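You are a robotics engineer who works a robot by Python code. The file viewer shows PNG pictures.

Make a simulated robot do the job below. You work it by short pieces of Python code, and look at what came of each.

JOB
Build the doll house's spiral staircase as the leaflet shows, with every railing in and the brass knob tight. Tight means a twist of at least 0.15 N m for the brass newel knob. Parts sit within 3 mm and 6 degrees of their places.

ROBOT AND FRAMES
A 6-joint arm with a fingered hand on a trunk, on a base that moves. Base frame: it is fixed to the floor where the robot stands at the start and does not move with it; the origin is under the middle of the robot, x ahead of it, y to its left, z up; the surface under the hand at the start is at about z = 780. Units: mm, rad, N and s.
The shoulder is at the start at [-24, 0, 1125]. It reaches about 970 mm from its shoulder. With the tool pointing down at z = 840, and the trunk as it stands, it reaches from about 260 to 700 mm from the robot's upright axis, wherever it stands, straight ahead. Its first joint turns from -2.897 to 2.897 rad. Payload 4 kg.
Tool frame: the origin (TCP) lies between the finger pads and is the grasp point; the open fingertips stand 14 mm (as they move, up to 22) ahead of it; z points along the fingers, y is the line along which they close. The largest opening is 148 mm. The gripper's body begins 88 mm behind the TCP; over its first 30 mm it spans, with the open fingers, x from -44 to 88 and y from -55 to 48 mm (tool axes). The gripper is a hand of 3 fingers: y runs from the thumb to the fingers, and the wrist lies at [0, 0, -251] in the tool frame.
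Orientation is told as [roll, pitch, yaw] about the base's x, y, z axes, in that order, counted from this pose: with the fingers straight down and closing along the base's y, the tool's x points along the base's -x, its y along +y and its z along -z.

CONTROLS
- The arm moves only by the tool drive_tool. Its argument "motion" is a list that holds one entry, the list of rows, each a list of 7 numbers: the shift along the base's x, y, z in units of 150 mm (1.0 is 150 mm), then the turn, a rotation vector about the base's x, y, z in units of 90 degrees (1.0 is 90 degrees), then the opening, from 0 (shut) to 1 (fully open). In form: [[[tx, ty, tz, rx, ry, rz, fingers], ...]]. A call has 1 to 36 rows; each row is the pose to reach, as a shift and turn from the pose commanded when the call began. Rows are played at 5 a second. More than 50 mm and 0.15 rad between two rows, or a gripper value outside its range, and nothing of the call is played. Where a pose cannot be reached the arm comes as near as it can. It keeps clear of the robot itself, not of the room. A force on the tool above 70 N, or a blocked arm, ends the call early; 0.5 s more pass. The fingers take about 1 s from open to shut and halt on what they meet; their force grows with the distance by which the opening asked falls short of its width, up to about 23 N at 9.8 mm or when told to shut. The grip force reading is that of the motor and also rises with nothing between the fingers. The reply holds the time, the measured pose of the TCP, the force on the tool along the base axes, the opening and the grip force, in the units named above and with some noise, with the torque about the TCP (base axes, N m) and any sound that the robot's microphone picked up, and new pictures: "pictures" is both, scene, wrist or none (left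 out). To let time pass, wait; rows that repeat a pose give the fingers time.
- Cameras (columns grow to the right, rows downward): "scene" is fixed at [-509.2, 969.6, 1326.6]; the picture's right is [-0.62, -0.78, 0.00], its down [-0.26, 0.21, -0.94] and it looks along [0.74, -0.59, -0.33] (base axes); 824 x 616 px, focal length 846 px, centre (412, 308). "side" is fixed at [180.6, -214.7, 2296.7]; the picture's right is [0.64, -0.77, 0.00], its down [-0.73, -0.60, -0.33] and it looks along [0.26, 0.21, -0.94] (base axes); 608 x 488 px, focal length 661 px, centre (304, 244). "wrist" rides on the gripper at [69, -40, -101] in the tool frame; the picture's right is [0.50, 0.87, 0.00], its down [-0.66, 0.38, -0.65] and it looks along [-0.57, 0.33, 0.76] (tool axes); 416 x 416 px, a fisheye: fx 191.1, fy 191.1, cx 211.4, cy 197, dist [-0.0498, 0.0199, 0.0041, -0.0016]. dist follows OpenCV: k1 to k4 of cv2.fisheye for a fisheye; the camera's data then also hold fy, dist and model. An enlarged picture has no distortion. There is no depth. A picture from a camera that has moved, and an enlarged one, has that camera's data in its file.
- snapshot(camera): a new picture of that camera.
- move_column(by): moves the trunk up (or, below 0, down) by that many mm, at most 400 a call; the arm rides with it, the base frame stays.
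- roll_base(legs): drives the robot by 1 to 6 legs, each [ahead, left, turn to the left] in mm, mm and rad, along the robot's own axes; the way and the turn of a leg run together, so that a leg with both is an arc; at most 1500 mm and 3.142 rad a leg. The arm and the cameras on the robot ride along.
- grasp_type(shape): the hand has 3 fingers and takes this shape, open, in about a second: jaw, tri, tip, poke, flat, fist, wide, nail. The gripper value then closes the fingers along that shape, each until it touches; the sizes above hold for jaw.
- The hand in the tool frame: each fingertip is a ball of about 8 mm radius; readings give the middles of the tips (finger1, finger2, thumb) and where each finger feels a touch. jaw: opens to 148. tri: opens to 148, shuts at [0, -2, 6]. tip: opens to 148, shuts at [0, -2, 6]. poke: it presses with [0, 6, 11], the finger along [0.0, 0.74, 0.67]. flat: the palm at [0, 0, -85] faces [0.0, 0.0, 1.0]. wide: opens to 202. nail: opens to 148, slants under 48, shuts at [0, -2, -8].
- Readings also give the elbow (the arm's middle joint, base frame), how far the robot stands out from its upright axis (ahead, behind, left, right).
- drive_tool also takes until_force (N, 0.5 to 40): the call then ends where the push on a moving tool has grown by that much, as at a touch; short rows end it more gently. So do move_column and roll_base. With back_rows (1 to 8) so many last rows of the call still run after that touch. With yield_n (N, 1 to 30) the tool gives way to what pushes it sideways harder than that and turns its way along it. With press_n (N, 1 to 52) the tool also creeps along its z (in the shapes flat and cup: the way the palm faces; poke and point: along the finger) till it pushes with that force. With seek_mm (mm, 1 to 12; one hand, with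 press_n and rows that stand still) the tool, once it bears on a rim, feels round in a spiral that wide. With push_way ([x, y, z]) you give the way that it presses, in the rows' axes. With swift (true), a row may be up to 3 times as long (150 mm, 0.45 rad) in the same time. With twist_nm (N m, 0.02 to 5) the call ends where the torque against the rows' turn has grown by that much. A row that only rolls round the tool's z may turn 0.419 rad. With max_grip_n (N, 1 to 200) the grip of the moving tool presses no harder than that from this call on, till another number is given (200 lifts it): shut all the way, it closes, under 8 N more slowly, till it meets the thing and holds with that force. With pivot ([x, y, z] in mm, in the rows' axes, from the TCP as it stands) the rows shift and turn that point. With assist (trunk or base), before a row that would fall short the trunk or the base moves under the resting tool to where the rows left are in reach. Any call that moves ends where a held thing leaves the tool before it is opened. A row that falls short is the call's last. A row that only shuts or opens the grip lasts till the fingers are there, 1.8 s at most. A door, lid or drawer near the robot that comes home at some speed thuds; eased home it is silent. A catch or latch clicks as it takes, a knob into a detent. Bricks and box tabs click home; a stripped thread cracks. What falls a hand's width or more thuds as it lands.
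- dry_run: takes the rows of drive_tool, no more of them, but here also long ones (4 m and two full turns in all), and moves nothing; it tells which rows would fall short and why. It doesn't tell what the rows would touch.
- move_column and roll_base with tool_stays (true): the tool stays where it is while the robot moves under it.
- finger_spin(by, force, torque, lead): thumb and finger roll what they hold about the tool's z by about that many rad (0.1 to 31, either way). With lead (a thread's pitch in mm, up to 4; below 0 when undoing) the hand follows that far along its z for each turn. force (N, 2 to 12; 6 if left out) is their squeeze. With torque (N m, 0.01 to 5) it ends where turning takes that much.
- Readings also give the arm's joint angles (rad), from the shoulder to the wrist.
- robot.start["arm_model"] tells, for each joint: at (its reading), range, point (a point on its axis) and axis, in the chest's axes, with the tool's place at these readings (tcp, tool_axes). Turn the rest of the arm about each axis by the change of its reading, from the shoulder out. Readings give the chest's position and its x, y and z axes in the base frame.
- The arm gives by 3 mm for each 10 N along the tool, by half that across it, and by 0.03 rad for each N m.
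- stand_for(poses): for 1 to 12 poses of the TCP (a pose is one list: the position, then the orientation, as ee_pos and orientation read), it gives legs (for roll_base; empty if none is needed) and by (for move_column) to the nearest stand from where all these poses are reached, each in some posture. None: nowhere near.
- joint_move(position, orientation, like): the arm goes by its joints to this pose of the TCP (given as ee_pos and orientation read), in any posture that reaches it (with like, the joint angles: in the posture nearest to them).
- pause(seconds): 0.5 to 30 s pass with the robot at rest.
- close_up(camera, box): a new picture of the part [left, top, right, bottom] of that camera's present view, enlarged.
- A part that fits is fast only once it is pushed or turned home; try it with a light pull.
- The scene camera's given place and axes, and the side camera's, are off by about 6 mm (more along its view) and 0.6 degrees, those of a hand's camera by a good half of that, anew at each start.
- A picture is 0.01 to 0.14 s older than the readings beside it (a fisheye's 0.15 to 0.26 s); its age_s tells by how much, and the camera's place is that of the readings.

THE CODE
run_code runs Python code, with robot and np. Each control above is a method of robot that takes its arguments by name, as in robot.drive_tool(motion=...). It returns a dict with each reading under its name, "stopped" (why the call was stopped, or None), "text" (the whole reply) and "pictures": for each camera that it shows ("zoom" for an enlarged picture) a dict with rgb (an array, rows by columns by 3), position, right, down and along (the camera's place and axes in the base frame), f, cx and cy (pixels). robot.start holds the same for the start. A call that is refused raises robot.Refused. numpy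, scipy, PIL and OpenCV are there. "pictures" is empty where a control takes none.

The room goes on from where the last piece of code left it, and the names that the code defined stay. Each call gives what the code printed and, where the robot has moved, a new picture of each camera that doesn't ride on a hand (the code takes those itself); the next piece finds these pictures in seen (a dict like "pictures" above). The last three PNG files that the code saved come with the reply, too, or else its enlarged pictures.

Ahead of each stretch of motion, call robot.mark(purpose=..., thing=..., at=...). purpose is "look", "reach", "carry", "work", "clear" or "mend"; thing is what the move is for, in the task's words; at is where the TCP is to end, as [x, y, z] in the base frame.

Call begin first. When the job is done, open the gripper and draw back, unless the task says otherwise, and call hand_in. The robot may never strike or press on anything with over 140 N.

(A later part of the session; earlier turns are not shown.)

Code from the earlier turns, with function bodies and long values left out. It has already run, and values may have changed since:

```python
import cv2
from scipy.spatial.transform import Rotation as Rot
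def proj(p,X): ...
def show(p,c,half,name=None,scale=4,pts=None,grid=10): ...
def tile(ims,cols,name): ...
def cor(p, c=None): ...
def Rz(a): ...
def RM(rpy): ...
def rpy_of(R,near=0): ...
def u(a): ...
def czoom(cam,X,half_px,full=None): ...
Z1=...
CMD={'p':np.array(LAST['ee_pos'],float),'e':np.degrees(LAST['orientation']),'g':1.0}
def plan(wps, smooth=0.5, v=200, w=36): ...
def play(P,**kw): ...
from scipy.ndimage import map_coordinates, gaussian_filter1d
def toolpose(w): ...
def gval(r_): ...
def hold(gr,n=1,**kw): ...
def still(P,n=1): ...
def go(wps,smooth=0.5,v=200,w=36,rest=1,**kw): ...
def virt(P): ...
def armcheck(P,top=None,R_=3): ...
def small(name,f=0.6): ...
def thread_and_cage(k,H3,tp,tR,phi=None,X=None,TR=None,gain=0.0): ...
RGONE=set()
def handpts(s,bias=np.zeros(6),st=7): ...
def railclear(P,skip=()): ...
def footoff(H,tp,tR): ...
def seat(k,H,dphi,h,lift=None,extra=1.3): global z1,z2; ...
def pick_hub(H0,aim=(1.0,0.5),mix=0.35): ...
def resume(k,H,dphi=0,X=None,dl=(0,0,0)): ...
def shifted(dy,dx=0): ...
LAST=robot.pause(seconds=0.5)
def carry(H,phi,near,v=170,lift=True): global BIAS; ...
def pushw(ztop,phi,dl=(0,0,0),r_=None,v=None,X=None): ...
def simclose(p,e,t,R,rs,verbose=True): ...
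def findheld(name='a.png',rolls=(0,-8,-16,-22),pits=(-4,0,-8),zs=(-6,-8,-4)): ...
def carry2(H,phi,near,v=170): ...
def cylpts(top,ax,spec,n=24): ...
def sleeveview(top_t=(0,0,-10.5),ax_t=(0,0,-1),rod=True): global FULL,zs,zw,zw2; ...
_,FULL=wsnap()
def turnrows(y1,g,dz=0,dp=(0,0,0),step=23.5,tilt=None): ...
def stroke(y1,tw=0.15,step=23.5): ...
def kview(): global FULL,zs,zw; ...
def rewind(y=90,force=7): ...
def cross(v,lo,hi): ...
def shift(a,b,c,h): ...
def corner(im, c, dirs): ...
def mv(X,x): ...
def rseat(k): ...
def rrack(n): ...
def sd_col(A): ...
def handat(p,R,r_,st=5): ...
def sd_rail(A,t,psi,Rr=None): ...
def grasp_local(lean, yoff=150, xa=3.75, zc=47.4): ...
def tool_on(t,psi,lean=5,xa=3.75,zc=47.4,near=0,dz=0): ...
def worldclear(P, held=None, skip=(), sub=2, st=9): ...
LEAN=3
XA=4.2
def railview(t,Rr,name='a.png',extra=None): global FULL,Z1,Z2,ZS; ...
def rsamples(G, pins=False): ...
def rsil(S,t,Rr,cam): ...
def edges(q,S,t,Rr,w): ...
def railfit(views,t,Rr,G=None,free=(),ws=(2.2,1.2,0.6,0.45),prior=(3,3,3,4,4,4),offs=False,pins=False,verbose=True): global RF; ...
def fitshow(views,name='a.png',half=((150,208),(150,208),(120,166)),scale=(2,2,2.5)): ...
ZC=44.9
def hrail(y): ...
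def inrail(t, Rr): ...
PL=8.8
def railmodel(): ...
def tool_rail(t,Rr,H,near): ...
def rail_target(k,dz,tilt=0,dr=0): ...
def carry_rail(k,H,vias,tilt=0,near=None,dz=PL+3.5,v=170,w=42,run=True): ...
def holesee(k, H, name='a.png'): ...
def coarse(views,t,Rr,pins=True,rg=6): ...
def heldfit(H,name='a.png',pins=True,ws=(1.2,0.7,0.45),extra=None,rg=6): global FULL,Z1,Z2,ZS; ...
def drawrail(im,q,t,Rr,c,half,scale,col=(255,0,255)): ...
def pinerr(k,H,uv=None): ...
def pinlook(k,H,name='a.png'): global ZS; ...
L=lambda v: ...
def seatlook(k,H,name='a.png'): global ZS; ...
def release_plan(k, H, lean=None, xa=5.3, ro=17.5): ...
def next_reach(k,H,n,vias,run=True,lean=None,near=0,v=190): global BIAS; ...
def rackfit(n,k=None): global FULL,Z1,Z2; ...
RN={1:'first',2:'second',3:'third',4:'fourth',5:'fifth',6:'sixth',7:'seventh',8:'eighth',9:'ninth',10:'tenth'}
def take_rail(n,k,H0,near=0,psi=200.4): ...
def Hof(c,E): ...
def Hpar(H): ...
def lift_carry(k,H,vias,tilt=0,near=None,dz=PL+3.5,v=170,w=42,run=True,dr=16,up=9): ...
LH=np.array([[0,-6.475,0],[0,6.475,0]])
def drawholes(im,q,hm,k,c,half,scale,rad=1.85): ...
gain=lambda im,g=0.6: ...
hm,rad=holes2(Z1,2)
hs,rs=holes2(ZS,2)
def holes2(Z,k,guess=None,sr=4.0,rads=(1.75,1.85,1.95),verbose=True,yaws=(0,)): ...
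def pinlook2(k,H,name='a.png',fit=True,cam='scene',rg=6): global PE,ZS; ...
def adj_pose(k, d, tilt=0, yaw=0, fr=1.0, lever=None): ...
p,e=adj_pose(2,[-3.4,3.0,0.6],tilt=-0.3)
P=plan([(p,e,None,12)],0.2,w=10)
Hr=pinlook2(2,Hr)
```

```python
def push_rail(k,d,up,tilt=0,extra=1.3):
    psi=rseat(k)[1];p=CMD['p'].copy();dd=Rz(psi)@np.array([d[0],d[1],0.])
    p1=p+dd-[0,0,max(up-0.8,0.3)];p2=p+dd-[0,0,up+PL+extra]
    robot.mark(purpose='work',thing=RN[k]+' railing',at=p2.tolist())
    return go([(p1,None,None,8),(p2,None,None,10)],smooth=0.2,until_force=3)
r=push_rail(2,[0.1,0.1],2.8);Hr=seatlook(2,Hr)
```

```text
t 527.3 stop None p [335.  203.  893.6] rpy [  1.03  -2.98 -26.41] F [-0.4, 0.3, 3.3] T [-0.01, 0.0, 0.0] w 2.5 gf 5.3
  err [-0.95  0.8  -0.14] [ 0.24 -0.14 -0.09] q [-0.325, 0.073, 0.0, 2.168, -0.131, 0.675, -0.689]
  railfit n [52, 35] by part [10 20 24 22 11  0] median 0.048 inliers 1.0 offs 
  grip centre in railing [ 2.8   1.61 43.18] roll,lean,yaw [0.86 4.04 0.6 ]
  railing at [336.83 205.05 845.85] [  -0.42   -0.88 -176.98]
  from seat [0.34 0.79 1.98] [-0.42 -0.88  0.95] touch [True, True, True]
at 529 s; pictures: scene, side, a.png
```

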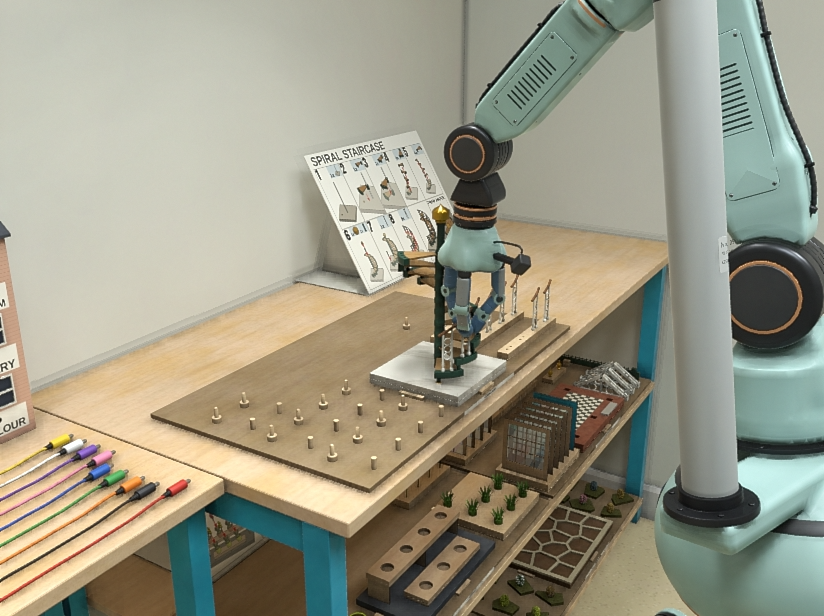

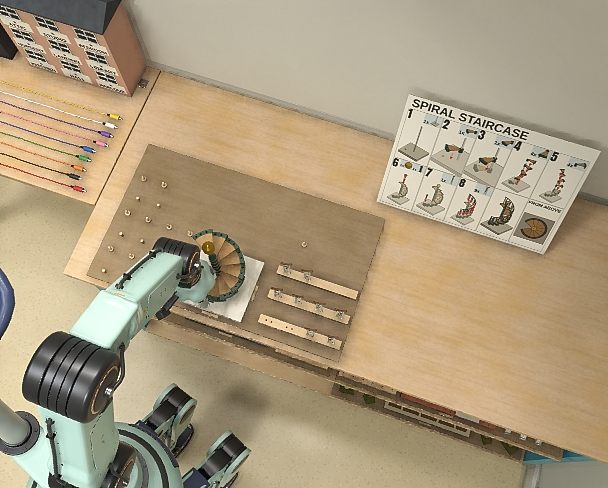

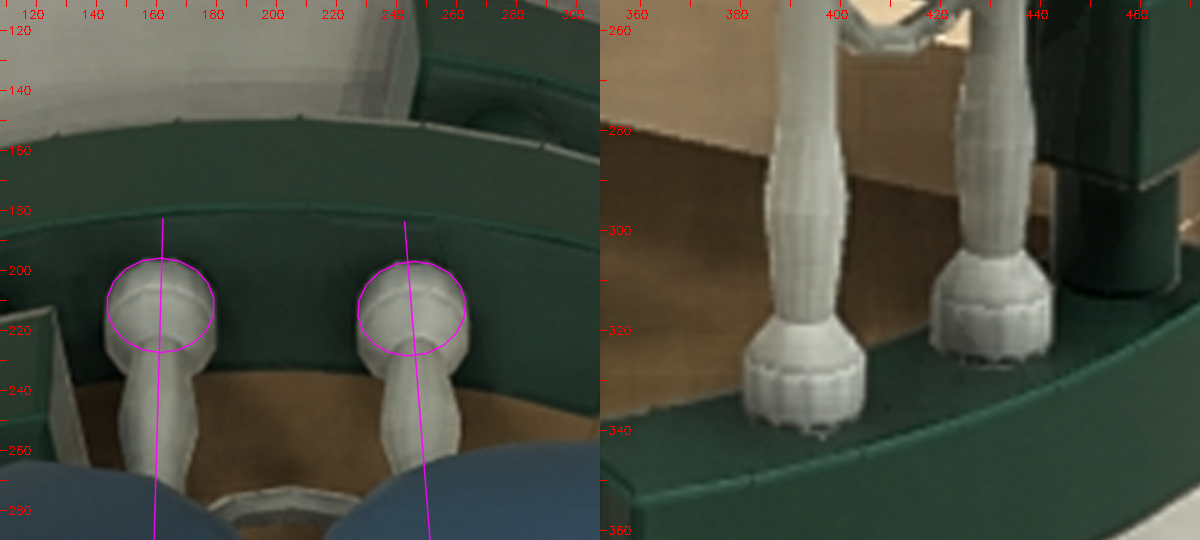

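```python
H0=next_reach(2,Hr,'F2',[(215,105,955),(250,145,950),(270,200,930)],run=True)
```

```text
arm-rod 57.0 ik res 0.0 q min [-0.36 -0.16  0.    1.86 -0.2   0.57 -1.77] max [ 0.29  0.26  0.    2.27  0.12  0.84 -0.58]
release [[-1.5, -0.9, 1.2, 3.0, 3.4, 3.8, 4.2], [-1.5, -0.9, 1.2, 3.0, 3.4, 3.8, 4.2], [-1.0, 1.4, 4.3, 3.4, 2.6, 5.7, 10.3]] 
way 12 [ 7.1  7.1 14.6 13.8] [51.2 51.6 47.  13.8]
t 530.9 stop None p [328.7 204.6 935.9] rpy [  4.58  -7.73 -28.02] F [-1.3, 0.2, 0.3] T [0.0, -0.01, -0.03] w 20.0 gf 0.1
  err [-2.27  0.9   0.25] [0.06 0.05 0.22] q [-0.354, -0.066, 0.0, 2.22, -0.178, 0.668, -0.611]
t 533.6 stop None p [419.  -32.5 891.8] rpy [ 1.43 -2.75 -9.34] F [-0.9, 0.1, -0.5] T [-0.02, 0.02, -0.01] w 20.4 gf 0.1
  err [-2.63 -0.22 -2.79] [-0.07 -0.15 -0.01] q [0.288, 0.255, 0.0, 1.881, 0.119, 0.784, -1.773]
  railfit n [192, 203] by part [150  39  43  55 108   0] median 0.026 inliers 0.93 offs 
  grip centre in railing [ 6.19 -1.11 84.06] roll,lean,yaw [0.04 3.01 0.82]
  railing at [426.49 -29.99 803.6 ] [0.7  0.72 0.6 ] [   0.09    0.15 -160.09]
at 534 s; pictures: scene, side, a.png
```

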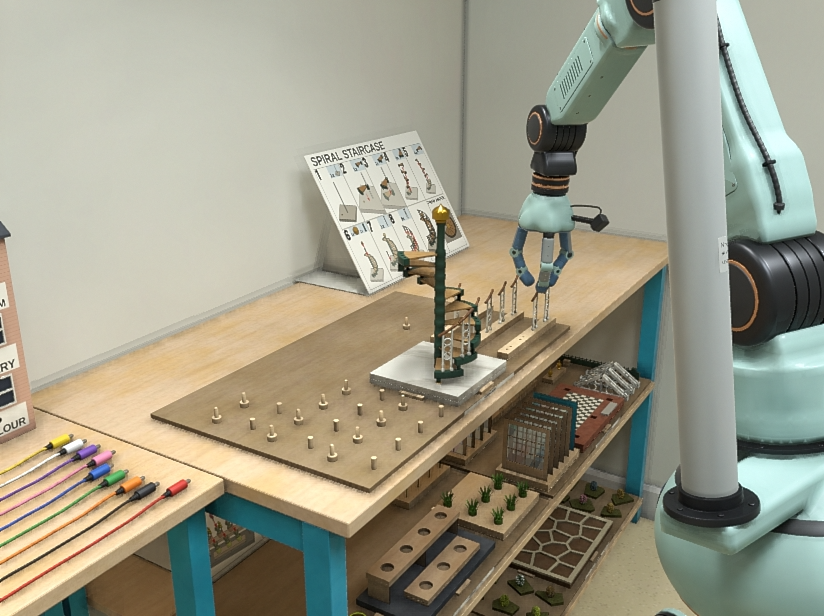

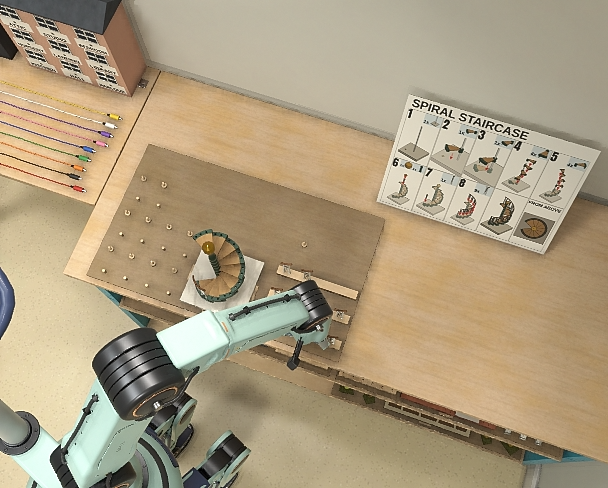

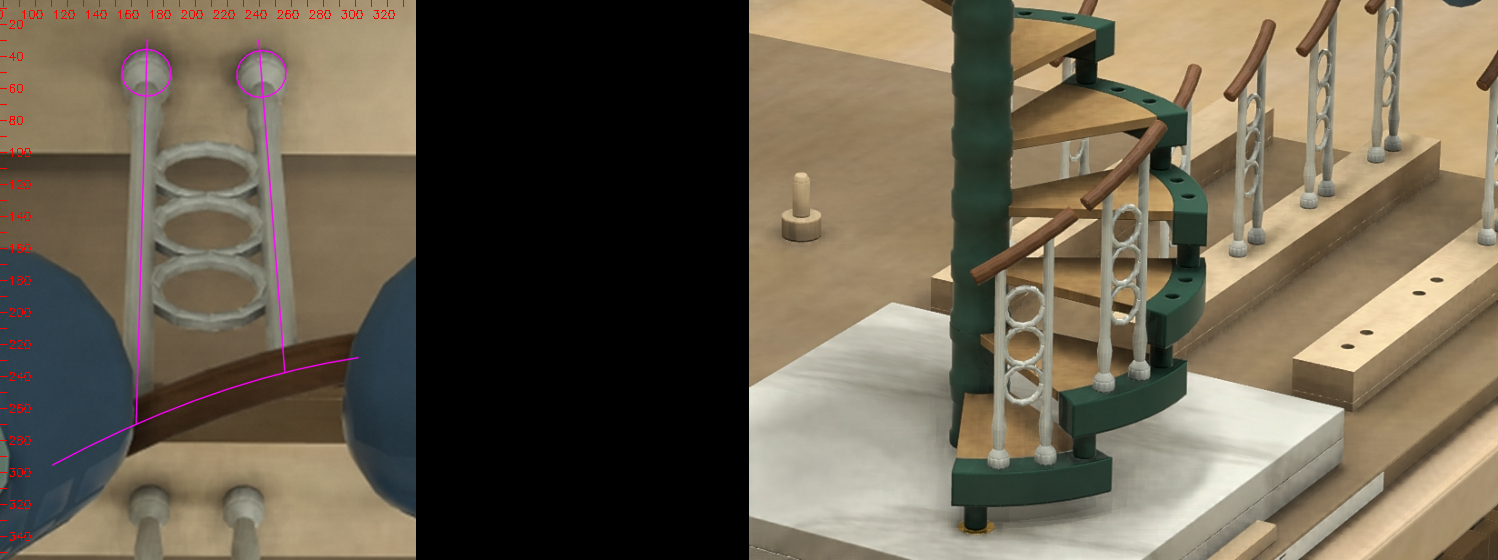

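```python
def grab(n,k,H0,near=0):
    global Hr
    r=take_rail(n,k,H0,near)
    if r is None: return False
    H1=rackfit(n);c,E=Hpar(H1)
    if abs(c[0]-3.9)>1.5 or abs(c[1])>1.8 or abs(c[2]-44.9)>2: print('off');return False
    r=hold(gval(9.0),max_grip_n=5);Hr=heldfit(H1,pins=False);RGONE.add(n);print(LAST['touch']);return all(x is not None for x in LAST['touch'])
ok=grab('F2',3,H0)
lift_carry(3,Hr,[(272,205,905),(262,135,940),(238,100,950)],tilt=1,run=False)
```

```text
d [  2.53  -0.46 -39.14]
t 536.0 stop None p [423.1 -32.1 854.5] rpy [ 1.43 -2.75 -9.34] F [0.0, 0.7, -0.1] T [0.01, 0.0, 0.0] w 20.4 gf 0.0
  err [-1.06  0.64 -0.96] [-0.07 -0.15 -0.01] q [0.284, 0.325, 0.0, 1.897, 0.129, 0.698, -1.784]
  railfit n [122, 145] by part [113  20  24  25  85   0] median 0.037 inliers 0.88 offs 
  grip centre in railing [ 3.06  1.2  44.96] roll,lean,yaw [0.06 3.02 0.8 ]
  railing at [426.32 -30.52 804.97] [0.53 0.19 1.97] [   0.06    0.07 -160.02]
t 537.5 stop None p [423.1 -32.2 854.5] rpy [ 1.43 -2.81 -9.34] F [0.5, 0.3, -0.2] T [-0.01, 0.0, 0.03] w 0.8 gf 4.9
  err [-1.06  0.54 -0.96] [-0.07 -0.21 -0.01] q [0.284, 0.325, 0.0, 1.897, 0.129, 0.698, -1.784]
  railfit n [53, 45] by part [ 8 20 24 25 21  0] median 0.031 inliers 0.95 offs 
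  grip centre in railing [ 2.78  2.18 44.63] roll,lean,yaw [-0.67  2.46 -1.86]
  railing at [426.22 -30.12 805.32] [   0.82    0.61 -157.4 ]
[[2.7, 3.5, 6.2], [-2.9, 2.3, 6.2], [-1.7, -3.2, 6.4]]
  arm-rod 83.0 ik res 0.0 q min [-0.21 -0.04  0.    1.88 -0.02  0.72 -1.78] max [ 0.28  0.32  0.    2.14  0.13  0.84 -1.35]
15 least: col, treads, set, rack, held-stair, held-rails [ 4.3  4.3  4.8 19.1  2.7  7.6] before the last 5 [45.8 43.7 47.  19.1 31.7 30.2]
[[99. 99. 99. 99. 89. 65. 46. 30. 17.  9.  5.  4.]
 [99. 99. 99. 94. 71. 56. 44. 31. 17.  9.  5.  4.]
 [47. 47. 47. 47. 47. 47. 47. 38. 17.  9.  6.  5.]
 [19. 32. 47. 47. 47. 47. 47. 47. 47. 47. 47. 47.]
 [99. 99. 99. 99. 73. 49. 32. 17.  8.  4.  3.  3.]
 [30. 39. 59. 63. 66. 71. 64. 37. 18.  9.  8.  8.]]
at 538 s; pictures: scene, side, a.png
```

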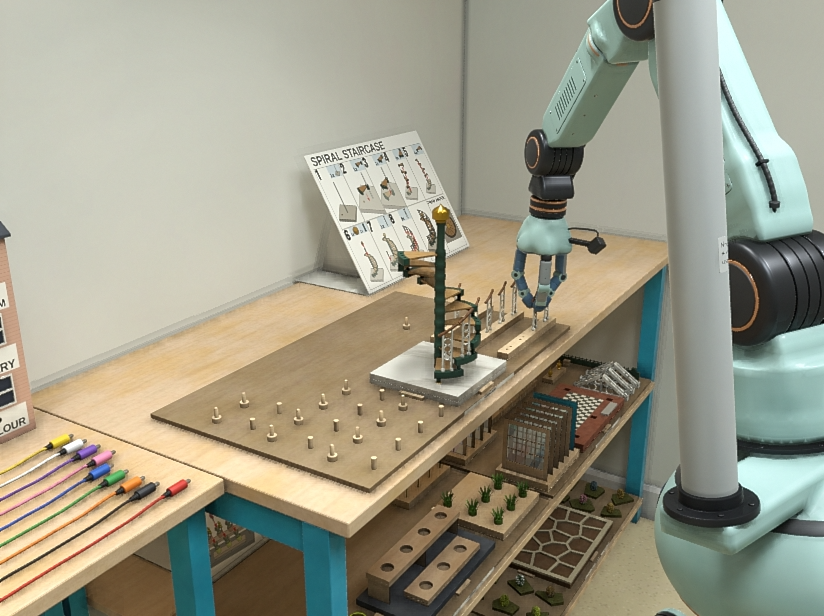

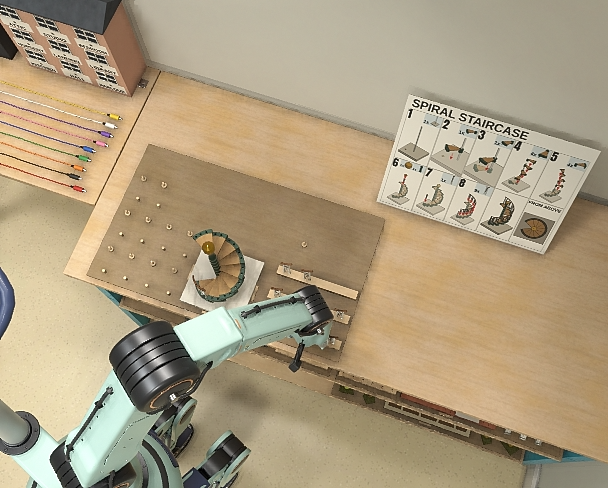

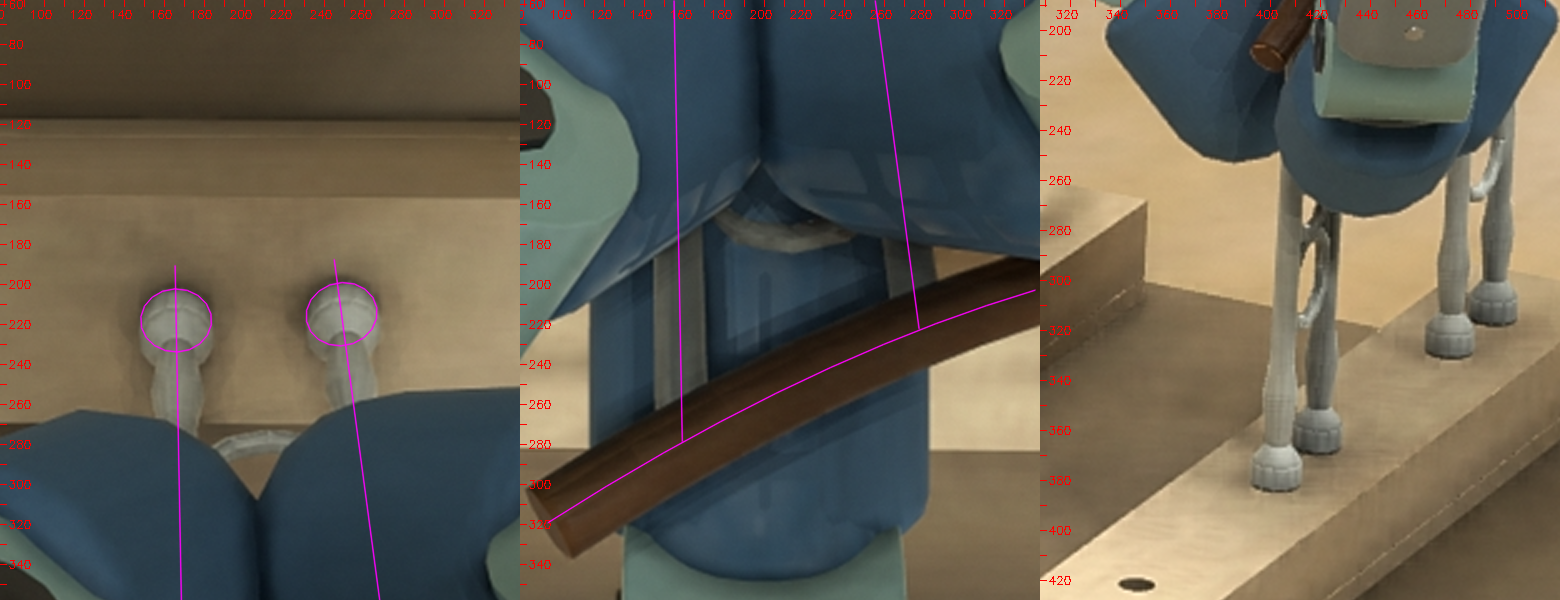

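```python
He=lift_carry(3,Hr,[(272,205,905),(262,135,940),(238,100,950)],tilt=1,dz=PL+5)
if He is not None: Hr=pinlook2(3,He)
```

```text
arm-rod 85.0 ik res 0.0 q min [-0.21 -0.04  0.    1.88 -0.02  0.72 -1.78] max [ 0.28  0.32  0.    2.14  0.13  0.84 -1.35]
15 least: col, treads, set, rack, held-stair, held-rails [ 4.3  4.3  5.3 19.1  2.7  7.5] before the last 5 [45.9 43.9 47.  19.1 31.8 30.2]
t 540.9 stop None p [340.7 172.9 925.6] rpy [ 2.01 -2.18  0.06] F [-0.8, 0.7, 0.0] T [0.0, 0.01, -0.02] w 2.2 gf 5.2
  err [-2.87 -0.58  0.67] [ 0.05 -0.19 -0.06] q [-0.213, 0.012, 0.0, 2.133, -0.019, 0.768, -1.353]
  railfit n [51, 56] by part [14 20 14 28 27  4] median 0.049 inliers 0.87 offs 
  grip centre in railing [ 3.09  2.42 44.34] roll,lean,yaw [ 0.21  4.03 -0.22]
  railing at [342.15 177.59 875.83] [  -0.78   -1.11 -149.67]
  holes [(29.5, 1.75, 0), (29.0, 1.85, 0), (28.3, 1.95, 0)] seen points [30 23] off (out,along) [-0.1  0. ]
  TIP-HOLE (out,along,up) [ 3.42 -1.93  5.16] with depth bias [ 2.51 -1.99  3.5 ] railing roll,tilt,yaw [-0.78 -1.11 -1.74] ray [-0.48 -0.03 -0.88]
at 541 s; pictures: scene, side, a.png
```

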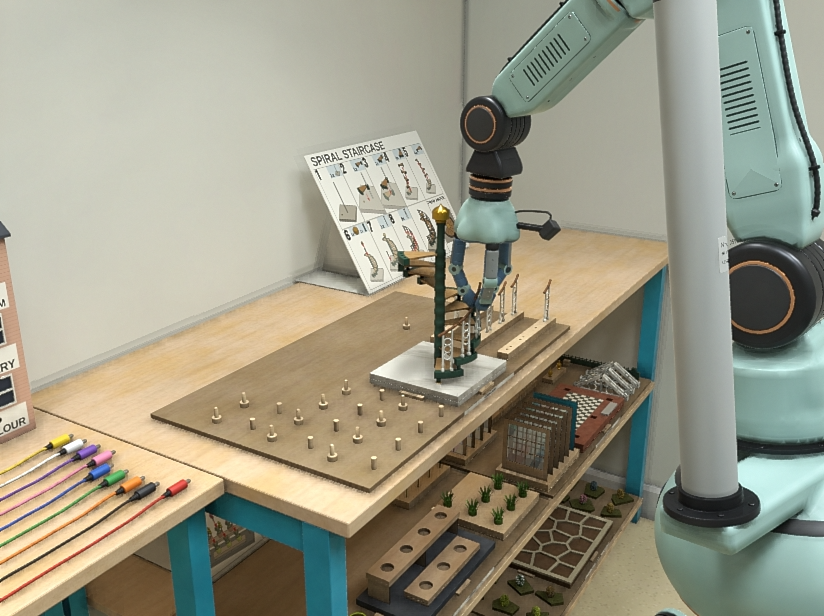

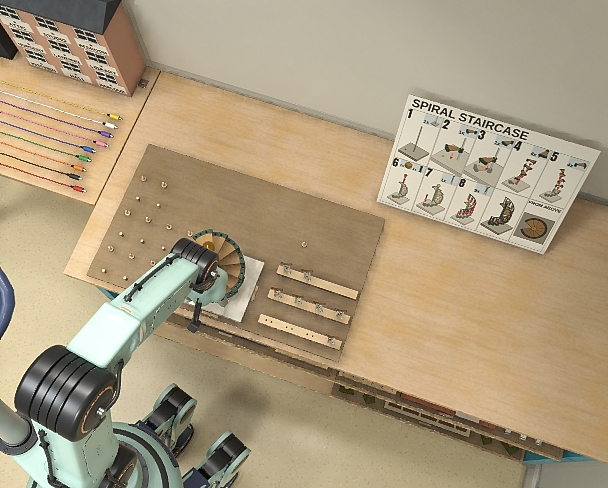

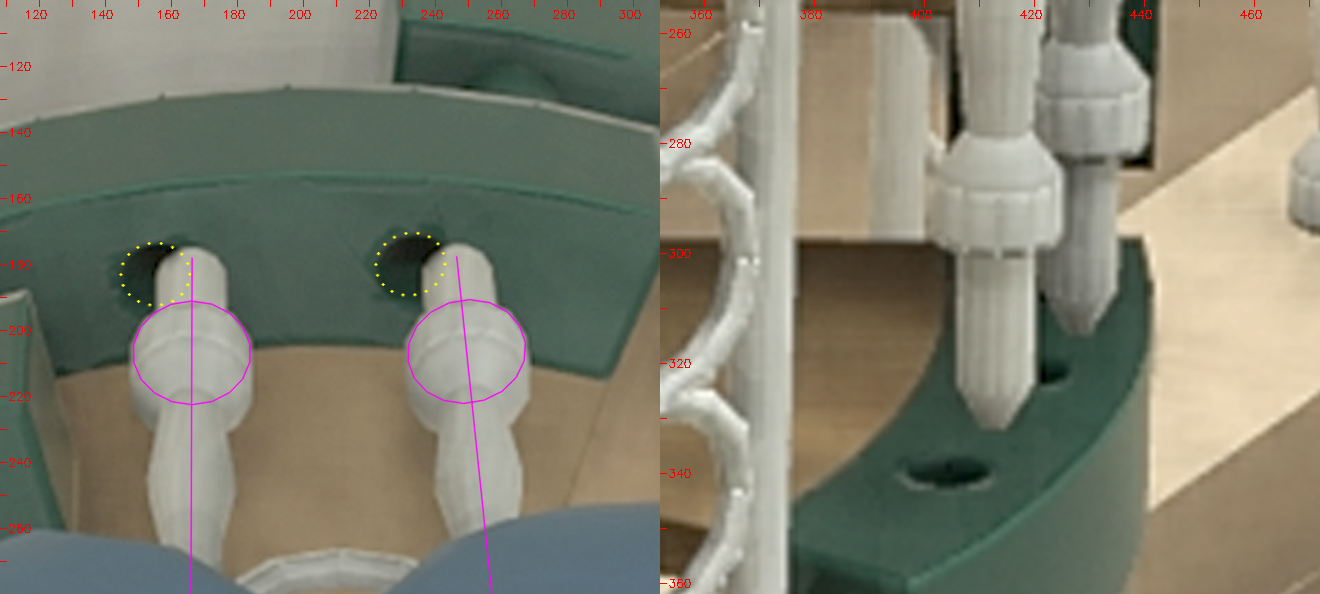

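```python
def nudge(k,d,tilt=0,yaw=0,fr=1.0,cam='scene'):
    global Hr
    p,e=adj_pose(k,d,tilt,yaw,fr);P=plan([(p,e,None,12)],0.2,w=10);print(worldclear(P,Hr).min(0).round(1),p-CMD['p'],e-CMD['e'])
    play(still(P));Hr=pinlook2(k,Hr,cam=cam)
nudge(3,[-2.4,1.8,-1.0],tilt=0)
```

```text
[ 3.6  3.6  4.7 47.   1.6  7.6] [ 1.74 -0.19 -1.02] [-0.12 -1.36  1.76]
t 542.0 stop None p [343.5 173.6 923.2] rpy [ 1.83 -3.32  1.66] F [0.5, -0.3, 0.0] T [0.03, -0.02, 0.0] w 2.2 gf 4.2
  err [-1.81  0.31 -0.71] [-0.01  0.02 -0.22] q [-0.215, 0.01, 0.0, 2.143, -0.03, 0.74, -1.37]
  railfit n [54, 54] by part [14 20 16 28 26  4] median 0.046 inliers 0.78 offs 
  grip centre in railing [ 3.02  2.44 44.15] roll,lean,yaw [ 0.21  4.05 -0.35]
  railing at [345.99 176.9  874.43] [  -0.05   -0.25 -147.94]
  holes [(33.8, 1.75, 0), (33.6, 1.85, 0), (32.7, 1.95, 0)] seen points [26 28] off (out,along) [-0.9  0.6]
  TIP-HOLE (out,along,up) [1.2  0.21 3.76] with depth bias [0.27 0.15 2.11] railing roll,tilt,yaw [-0.05 -0.25 -0.01] ray [-0.49 -0.03 -0.87]
at 542 s; pictures: scene, side, a.png
```

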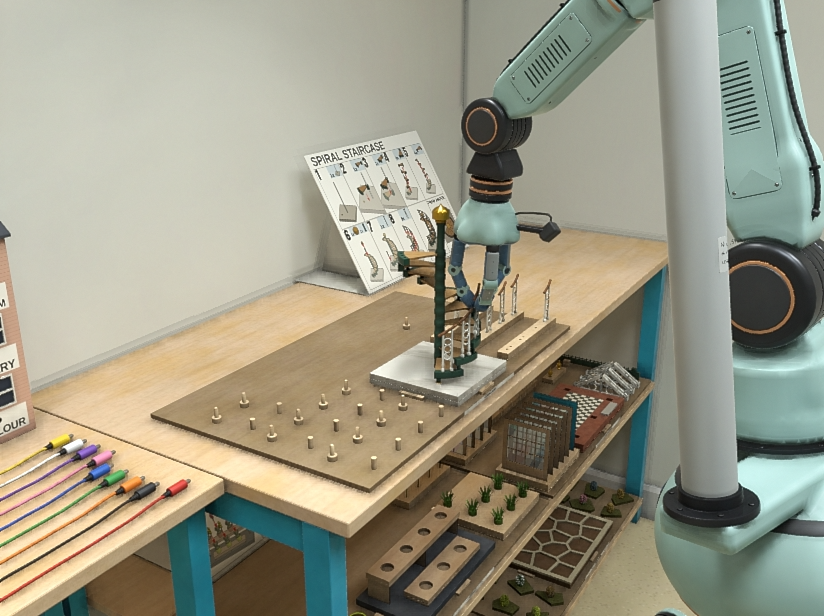

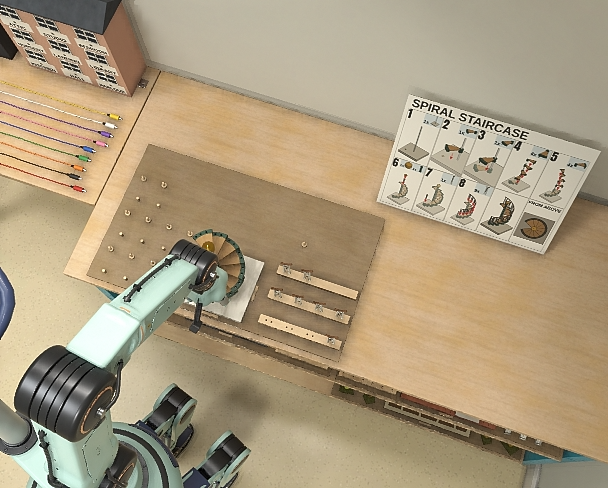

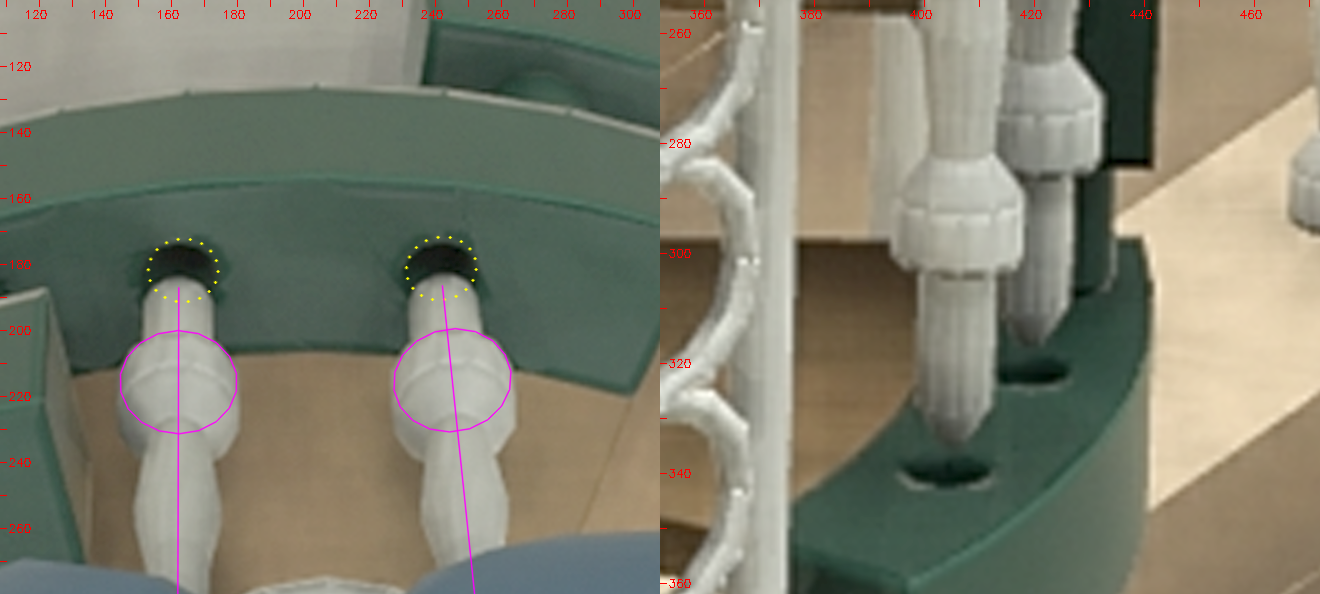

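```python
r=push_rail(3,[-0.1,0.0],1.4);Hr=seatlook(3,Hr)
next_reach(3,Hr,'F3',[(240,110,975),(265,165,965),(275,235,935)],run=False)
```

```text
t 543.8 stop None p [343.6 175.3 912.7] rpy [ 1.83 -3.32  1.55] F [0.3, -0.2, 2.2] T [0.03, 0.02, 0.02] w 2.1 gf 5.2
  err [-1.79  1.96  0.29] [-0.01  0.02 -0.33] q [-0.215, 0.031, 0.0, 2.154, -0.03, 0.709, -1.368]
  railfit n [57, 55] by part [16 20 24 28 24  0] median 0.048 inliers 0.92 offs 
  grip centre in railing [ 2.71  2.45 43.45] roll,lean,yaw [ 0.18  3.71 -0.63]
  railing at [345.45 177.56 864.02] [   0.04    0.13 -147.71]
  from seat [ 0.37 -0.03  2.15] [0.04 0.13 0.22] touch [True, True, True]
  arm-rod 75.0 ik res 0.0 q min [-0.21 -0.14  0.    1.74 -0.03  0.62 -1.86] max [ 0.37  0.33  0.    2.21  0.14  0.89 -1.37]
release [[0.3, 0.7, 2.0, 3.2, 3.4, 3.8, 5.2], [0.3, 0.7, 2.0, 3.2, 3.4, 3.8, 7.3], [-1.2, 1.4, 4.5, 3.1, 2.7, 5.8, 10.5]] 
way 12 [ 8.4 12.6 15.4 13.8] [61.6 64.4 47.  13.8]
[[ 8. 19. 37. 62. 88. 99. 99. 99. 99. 99. 99. 99.]
 [13. 24. 44. 64. 70. 93. 99. 99. 99. 99. 99. 99.]
 [15. 16. 29. 47. 47. 47. 47. 47. 47. 47. 47. 47.]
 [47. 47. 47. 47. 47. 47. 47. 47. 37. 25. 16. 14.]]
at 544 s; pictures: scene, side, a.png
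```

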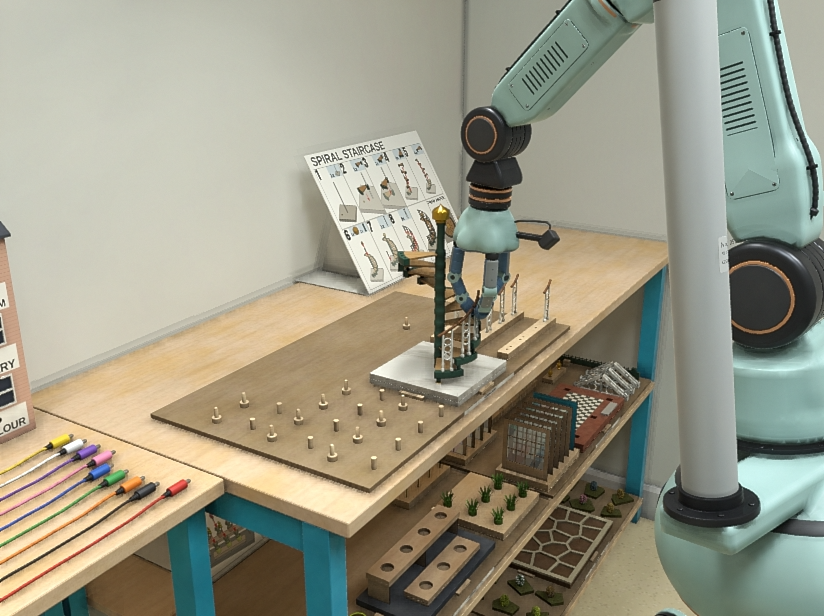

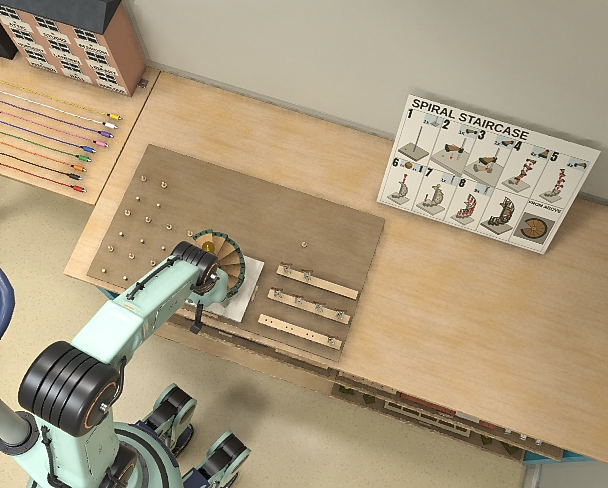

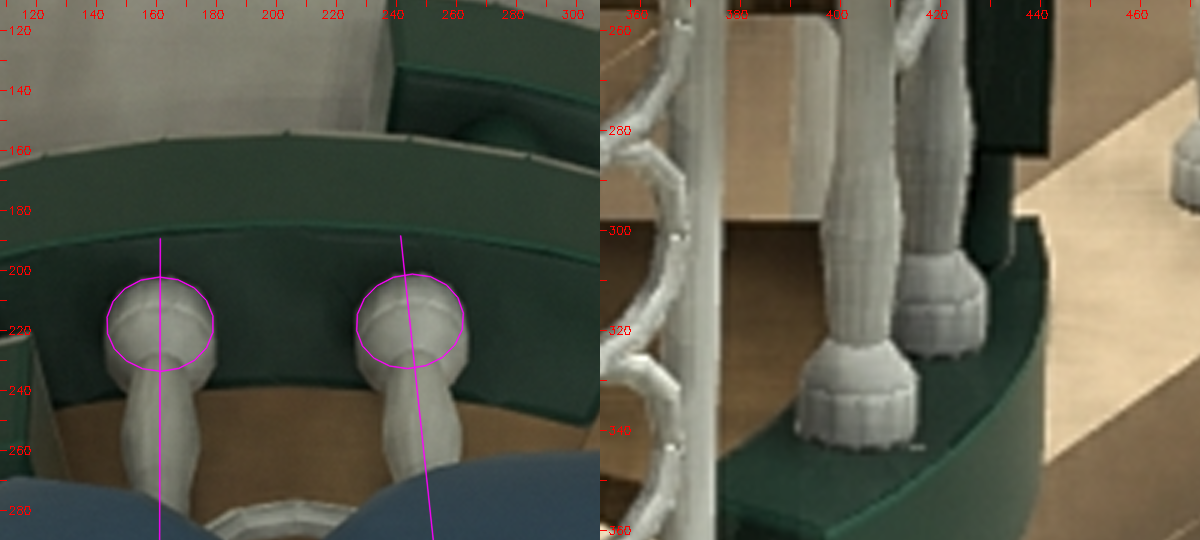

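```python
def release_plan(k,H,lean=None,xa=5.3,ro=17.5):
    # from the railing as seen in the hand: open while leaning out, rise
    lean=(9 if k<5 else 14) if lean is None else lean
    ts,psi=rseat(k);Rt=RM(CMD['e']);Rr=Rt@H[1];t=CMD['p']+Rt@H[0];c=Rr.T@(CMD['p']+Rt@[0,0,4.7]-t)
    def wp(le,x,y,z,r_,v):
        p,R=grasp_local(le,150,x,z);return (t+Rz(psi)@(p+[0,y,0]),rpy_of(Rz(psi)@R,CMD['e'][2]),gval(r_),v)
    g=CMD['p']+Rt@[0,0,4.7];dR=Rot.from_rotvec(np.radians(1.2)*u(psi+90)).as_matrix()
    P0=np.array([np.r_[g-dR@Rt@[0,0,4.7]+0.4*u(psi),rpy_of(dR@Rt,CMD['e'][2]),gval(13.0)]]);cc=virt(P0)
    P=plan([wp(lean,xa,0.3,c[2]+2,ro,14),wp(lean,xa,0,c[2]+22,ro,55),wp(lean,xa+1,0,c[2]+42,ro,80)],0.2,w=20);CMD.update(cc)
    return np.r_[P0,P],t-ts
H0=next_reach(3,Hr,'F3',[(240,110,975),(265,165,965),(275,235,935)],run=True)
```

```text
arm-rod 78.0 ik res 0.0 q min [-0.21 -0.14  0.    1.74 -0.02  0.62 -1.86] max [ 0.37  0.33  0.    2.22  0.14  0.89 -1.39]
release [[2.2, 2.4, 2.9, 3.3, 3.4, 3.8, 5.2], [2.2, 2.4, 2.9, 3.3, 3.4, 3.8, 7.3], [-1.1, 1.4, 4.2, 3.0, 2.7, 5.8, 10.6]] 
way 12 [ 8.4 12.6 15.4 13.8] [61.6 64.4 47.  13.8]
t 546.2 stop None p [339.4 173.  953.2] rpy [ 4.87 -7.96  1.83] F [0.3, 0.3, 0.2] T [0.02, -0.02, 0.03] w 20.0 gf 0.0
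  err [-1.3  -0.39 -1.17] [ 0.34 -0.18  0.07] q [-0.194, -0.096, 0.0, 2.187, 0.037, 0.717, -1.447]
t 548.9 stop None p [436.8 -79.4 893.3] rpy [ 1.49 -2.75 -9.4 ] F [-0.5, -0.2, -0.2] T [0.01, 0.01, -0.01] w 21.5 gf 0.2
  err [-2.2  -0.09 -1.29] [-0.01 -0.15 -0.06] q [0.375, 0.328, 0.0, 1.758, 0.14, 0.845, -1.866]
  railfit n [204, 215] by part [163  39  47  61 109   0] median 0.028 inliers 0.94 offs 
  grip centre in railing [ 6.28  0.59 87.07] roll,lean,yaw [-0.21  2.88  0.72]
  railing at [444.15 -76.8  802.16] [ 0.99  0.94 -0.84] [   0.23    0.2  -160.19]
at 549 s; pictures: scene, side, a.png
```

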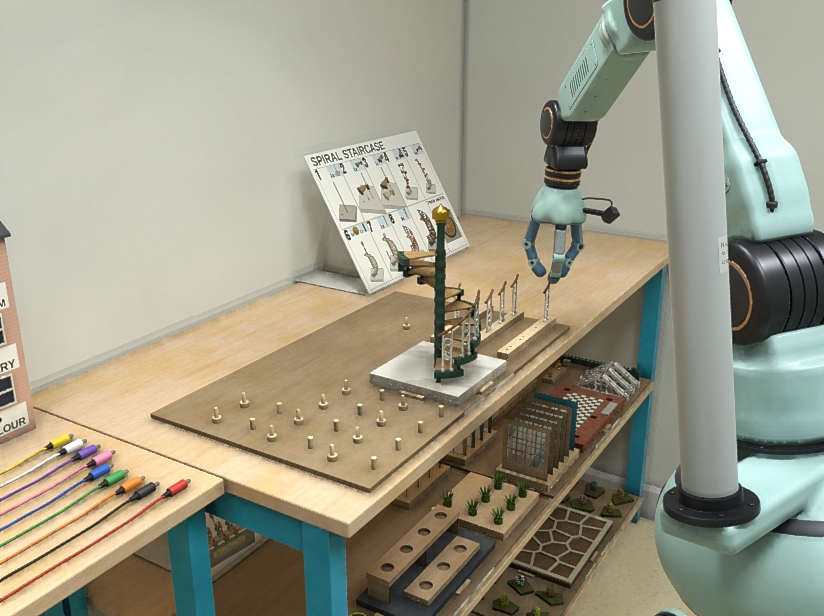

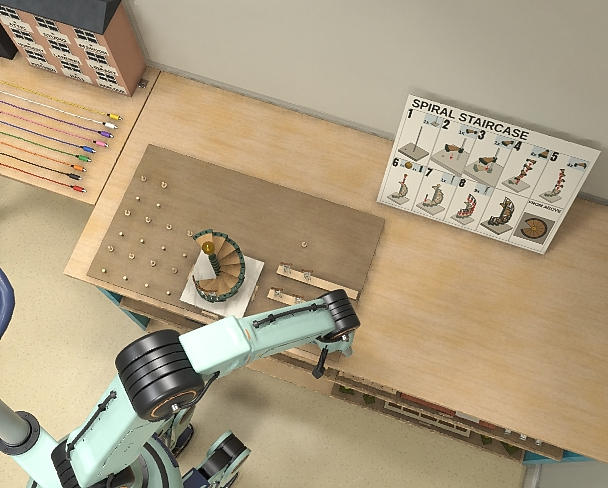

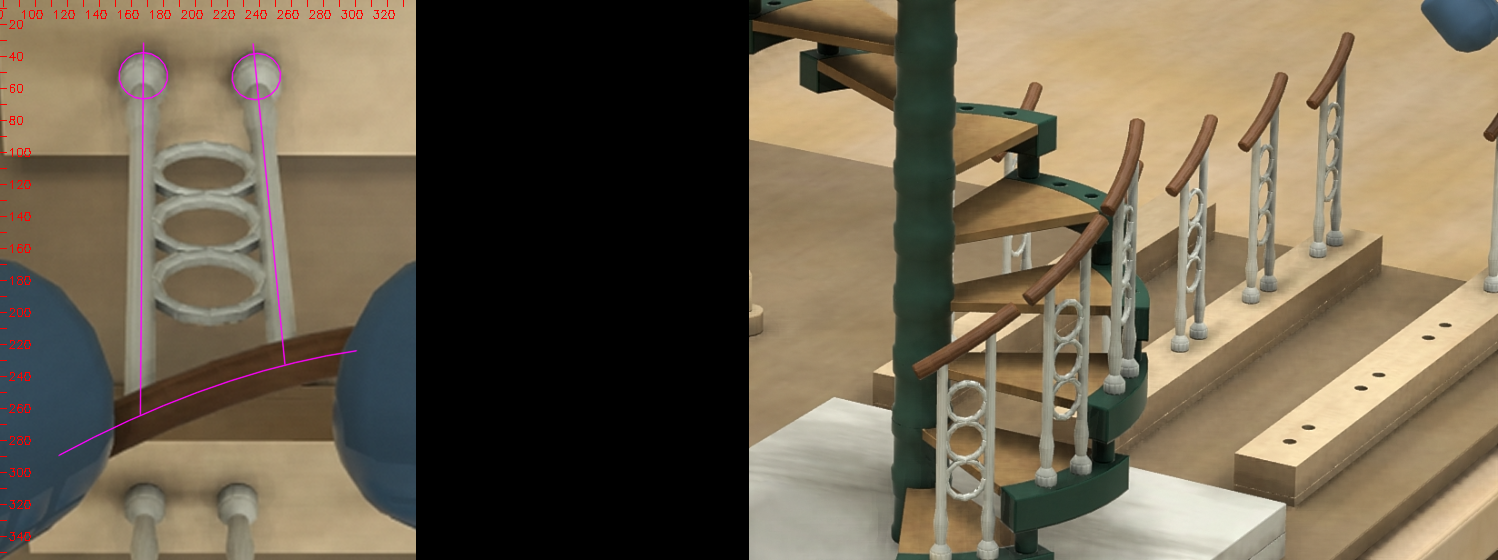

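```python
ok=grab('F3',4,H0)
lift_carry(4,Hr,[(278,250,905),(272,165,950),(258,108,965)],tilt=0.5,dz=PL+4.5,run=False)
```

```text
d [  2.19   0.99 -42.15]
t 551.5 stop None p [440.2 -78.2 850.8] rpy [ 1.49 -2.75 -9.4 ] F [0.2, 0.2, -0.9] T [-0.02, -0.01, 0.02] w 21.5 gf 0.0
  err [-0.99  0.13 -1.64] [-0.01 -0.15 -0.06] q [0.363, 0.398, 0.0, 1.784, 0.15, 0.749, -1.873]
  railfit n [121, 149] by part [117  20  23  28  82   0] median 0.039 inliers 0.87 offs 
  grip centre in railing [ 2.65 -0.7  40.72] roll,lean,yaw [-0.07  3.06  0.96]
  railing at [443.79 -77.41 805.51] [0.63 0.33 2.51] [   0.01    0.03 -160.32]
off
  arm-rod 98.0 ik res 0.0 q min [-0.15  0.01  0.    1.77  0.    0.76 -2.02] max [ 0.36  0.39  0.    2.03  0.15  0.92 -1.86]
16 least: col, treads, set, rack, held-stair, held-rails [-5.1 -5.1  4.3  1.5  2.7 -3. ] before the last 5 [55.2 49.3 47.   1.5 43.8 -3. ]
[[99. 99. 99. 99. 99. 99. 83. 55. 27.  9. -1. -5. -5.]
 [99. 99. 99. 99. 99. 86. 66. 49. 28.  9. -1. -5. -5.]
 [47. 47. 47. 47. 47. 47. 47. 47. 30. 15.  9.  5.  4.]
 [ 2.  2. 18. 44. 47. 47. 47. 47. 47. 47. 47. 47. 47.]
 [99. 99. 99. 99. 99. 94. 68. 44. 24.  9.  4.  3.  3.]
 [-3. -2. 10. 36. 54. 57. 60. 63. 35. 17.  9.  8.  7.]]
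at 552 s; pictures: scene, side, a.png
```

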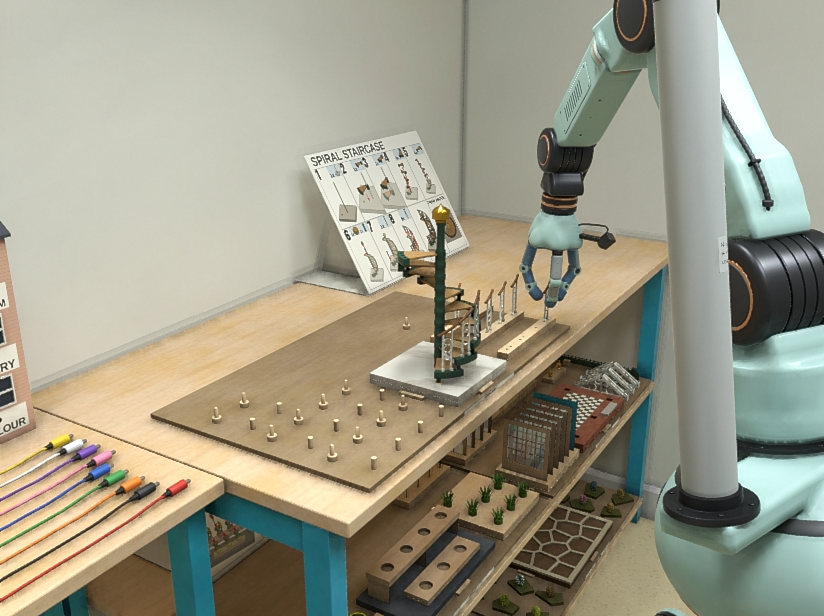

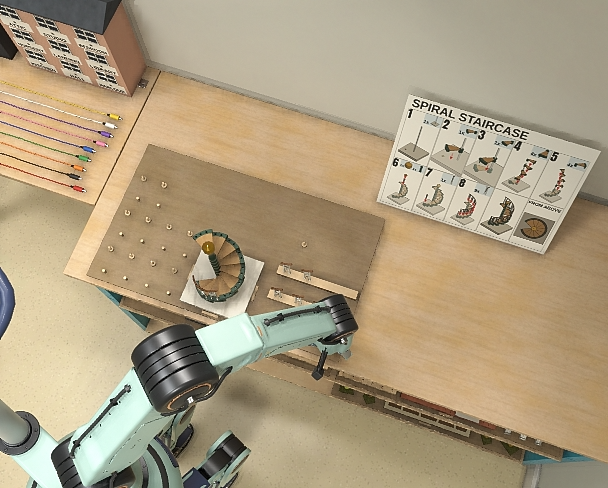

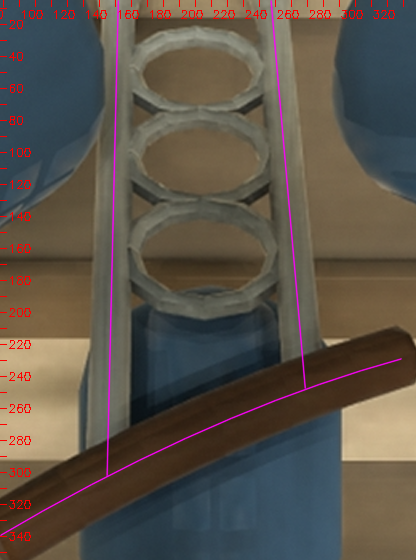

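```python
def take_rail(n,k,H0,near=0,psi=200.4):
    tp,tR=toolpose(FULL);t=tp+tR@H0[0];ray=t+[0,0,40]-cor(FULL)['position'];t=t+ray/ray[2]*(803.6-t[2])
    pg,eg=tool_on(t,psi,LEAN,XA+0.4,ZC,near=near);d=pg-tp;d[2]=ZG-CMD['p'][2];print('d',d)
    p=CMD['p'].copy();r=go([(p+d*[1,1,.2],None,None,25),(p+d,None,None,25)],smooth=0.3,until_force=2.5)
    return None if r['stopped'] else r
ZG=855.2
go([(CMD['p']+Rz(200.4)@[0.6,1.0,0]+[0,0,3.2],None,None,15)],smooth=0.1)
H1=rackfit('F3');c,E=Hpar(H1)
if abs(c[0]-3.6)<1.5 and abs(c[1]-.5)<1.8 and abs(c[2]-44.9)<2:
    r=hold(gval(9.0),max_grip_n=5);Hr=heldfit(H1,pins=False);RGONE.add('F3');print(LAST['touch'])
    lift_carry(4,Hr,[(278,250,905),(272,165,950),(258,108,965)],tilt=0.5,dz=PL+4.5,run=False)
```

```text
t 552.2 stop None p [439.4 -80.  853.9] rpy [ 1.49 -2.75 -9.4 ] F [-0.6, 0.2, -0.2] T [0.0, 0.0, -0.02] w 21.5 gf 0.1
  err [-1.57 -0.53 -1.74] [-0.01 -0.15 -0.06] q [0.367, 0.393, 0.0, 1.784, 0.15, 0.754, -1.874]
  railfit n [124, 152] by part [126  20  22  27  81   0] median 0.034 inliers 0.89 offs 
  grip centre in railing [ 2.94 -0.34 43.24] roll,lean,yaw [-0.02  3.    0.78]
  railing at [442.88 -77.98 805.7 ] [-0.28 -0.24  2.7 ] [   0.03    0.15 -160.12]
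t 553.5 stop None p [440.7 -78.7 853.8] rpy [ 1.43 -2.52 -9.4 ] F [0.2, 0.2, 0.6] T [0.01, -0.01, -0.05] w 3.5 gf 4.9
  err [-0.27  0.77 -1.84] [-0.07  0.08 -0.06] q [0.367, 0.394, 0.0, 1.78, 0.15, 0.756, -1.874]
  railfit n [53, 68] by part [26 20 23 28 24  0] median 0.042 inliers 0.88 offs 
  grip centre in railing [ 3.29 -0.45 44.12] roll,lean,yaw [ 0.09  2.87 -2.81]
  railing at [444.65 -77.12 804.83] [  -0.13    0.23 -156.49]
[[1.5, 4.5, 6.5], [-3.8, 2.4, 5.9], [-3.4, -4.7, 5.0]]
  arm-rod 99.0 ik res 0.0 q min [-0.15  0.01  0.    1.76  0.    0.77 -2.  ] max [ 0.37  0.39  0.    2.04  0.15  0.92 -1.87]
16 least: col, treads, set, rack, held-stair, held-rails [ 3.5  3.5  3.2 34.   2.7  7.5] before the last 5 [55.9 55.9 47.  34.  43.5 51.4]
[[99. 99. 99. 99. 99. 99. 82. 56. 33. 17.  8.  4.  4.]
 [99. 99. 99. 99. 99. 91. 71. 56. 35. 17.  8.  4.  4.]
 [47. 47. 47. 47. 47. 47. 47. 47. 32. 14.  8.  4.  3.]
 [34. 39. 42. 47. 47. 47. 47. 47. 47. 47. 47. 47. 47.]
 [99. 99. 99. 99. 99. 95. 69. 44. 24.  9.  4.  3.  3.]
 [56. 54. 54. 51. 52. 55. 58. 64. 36. 17.  9.  8.  7.]]
at 554 s; pictures: scene, side, a.png
```

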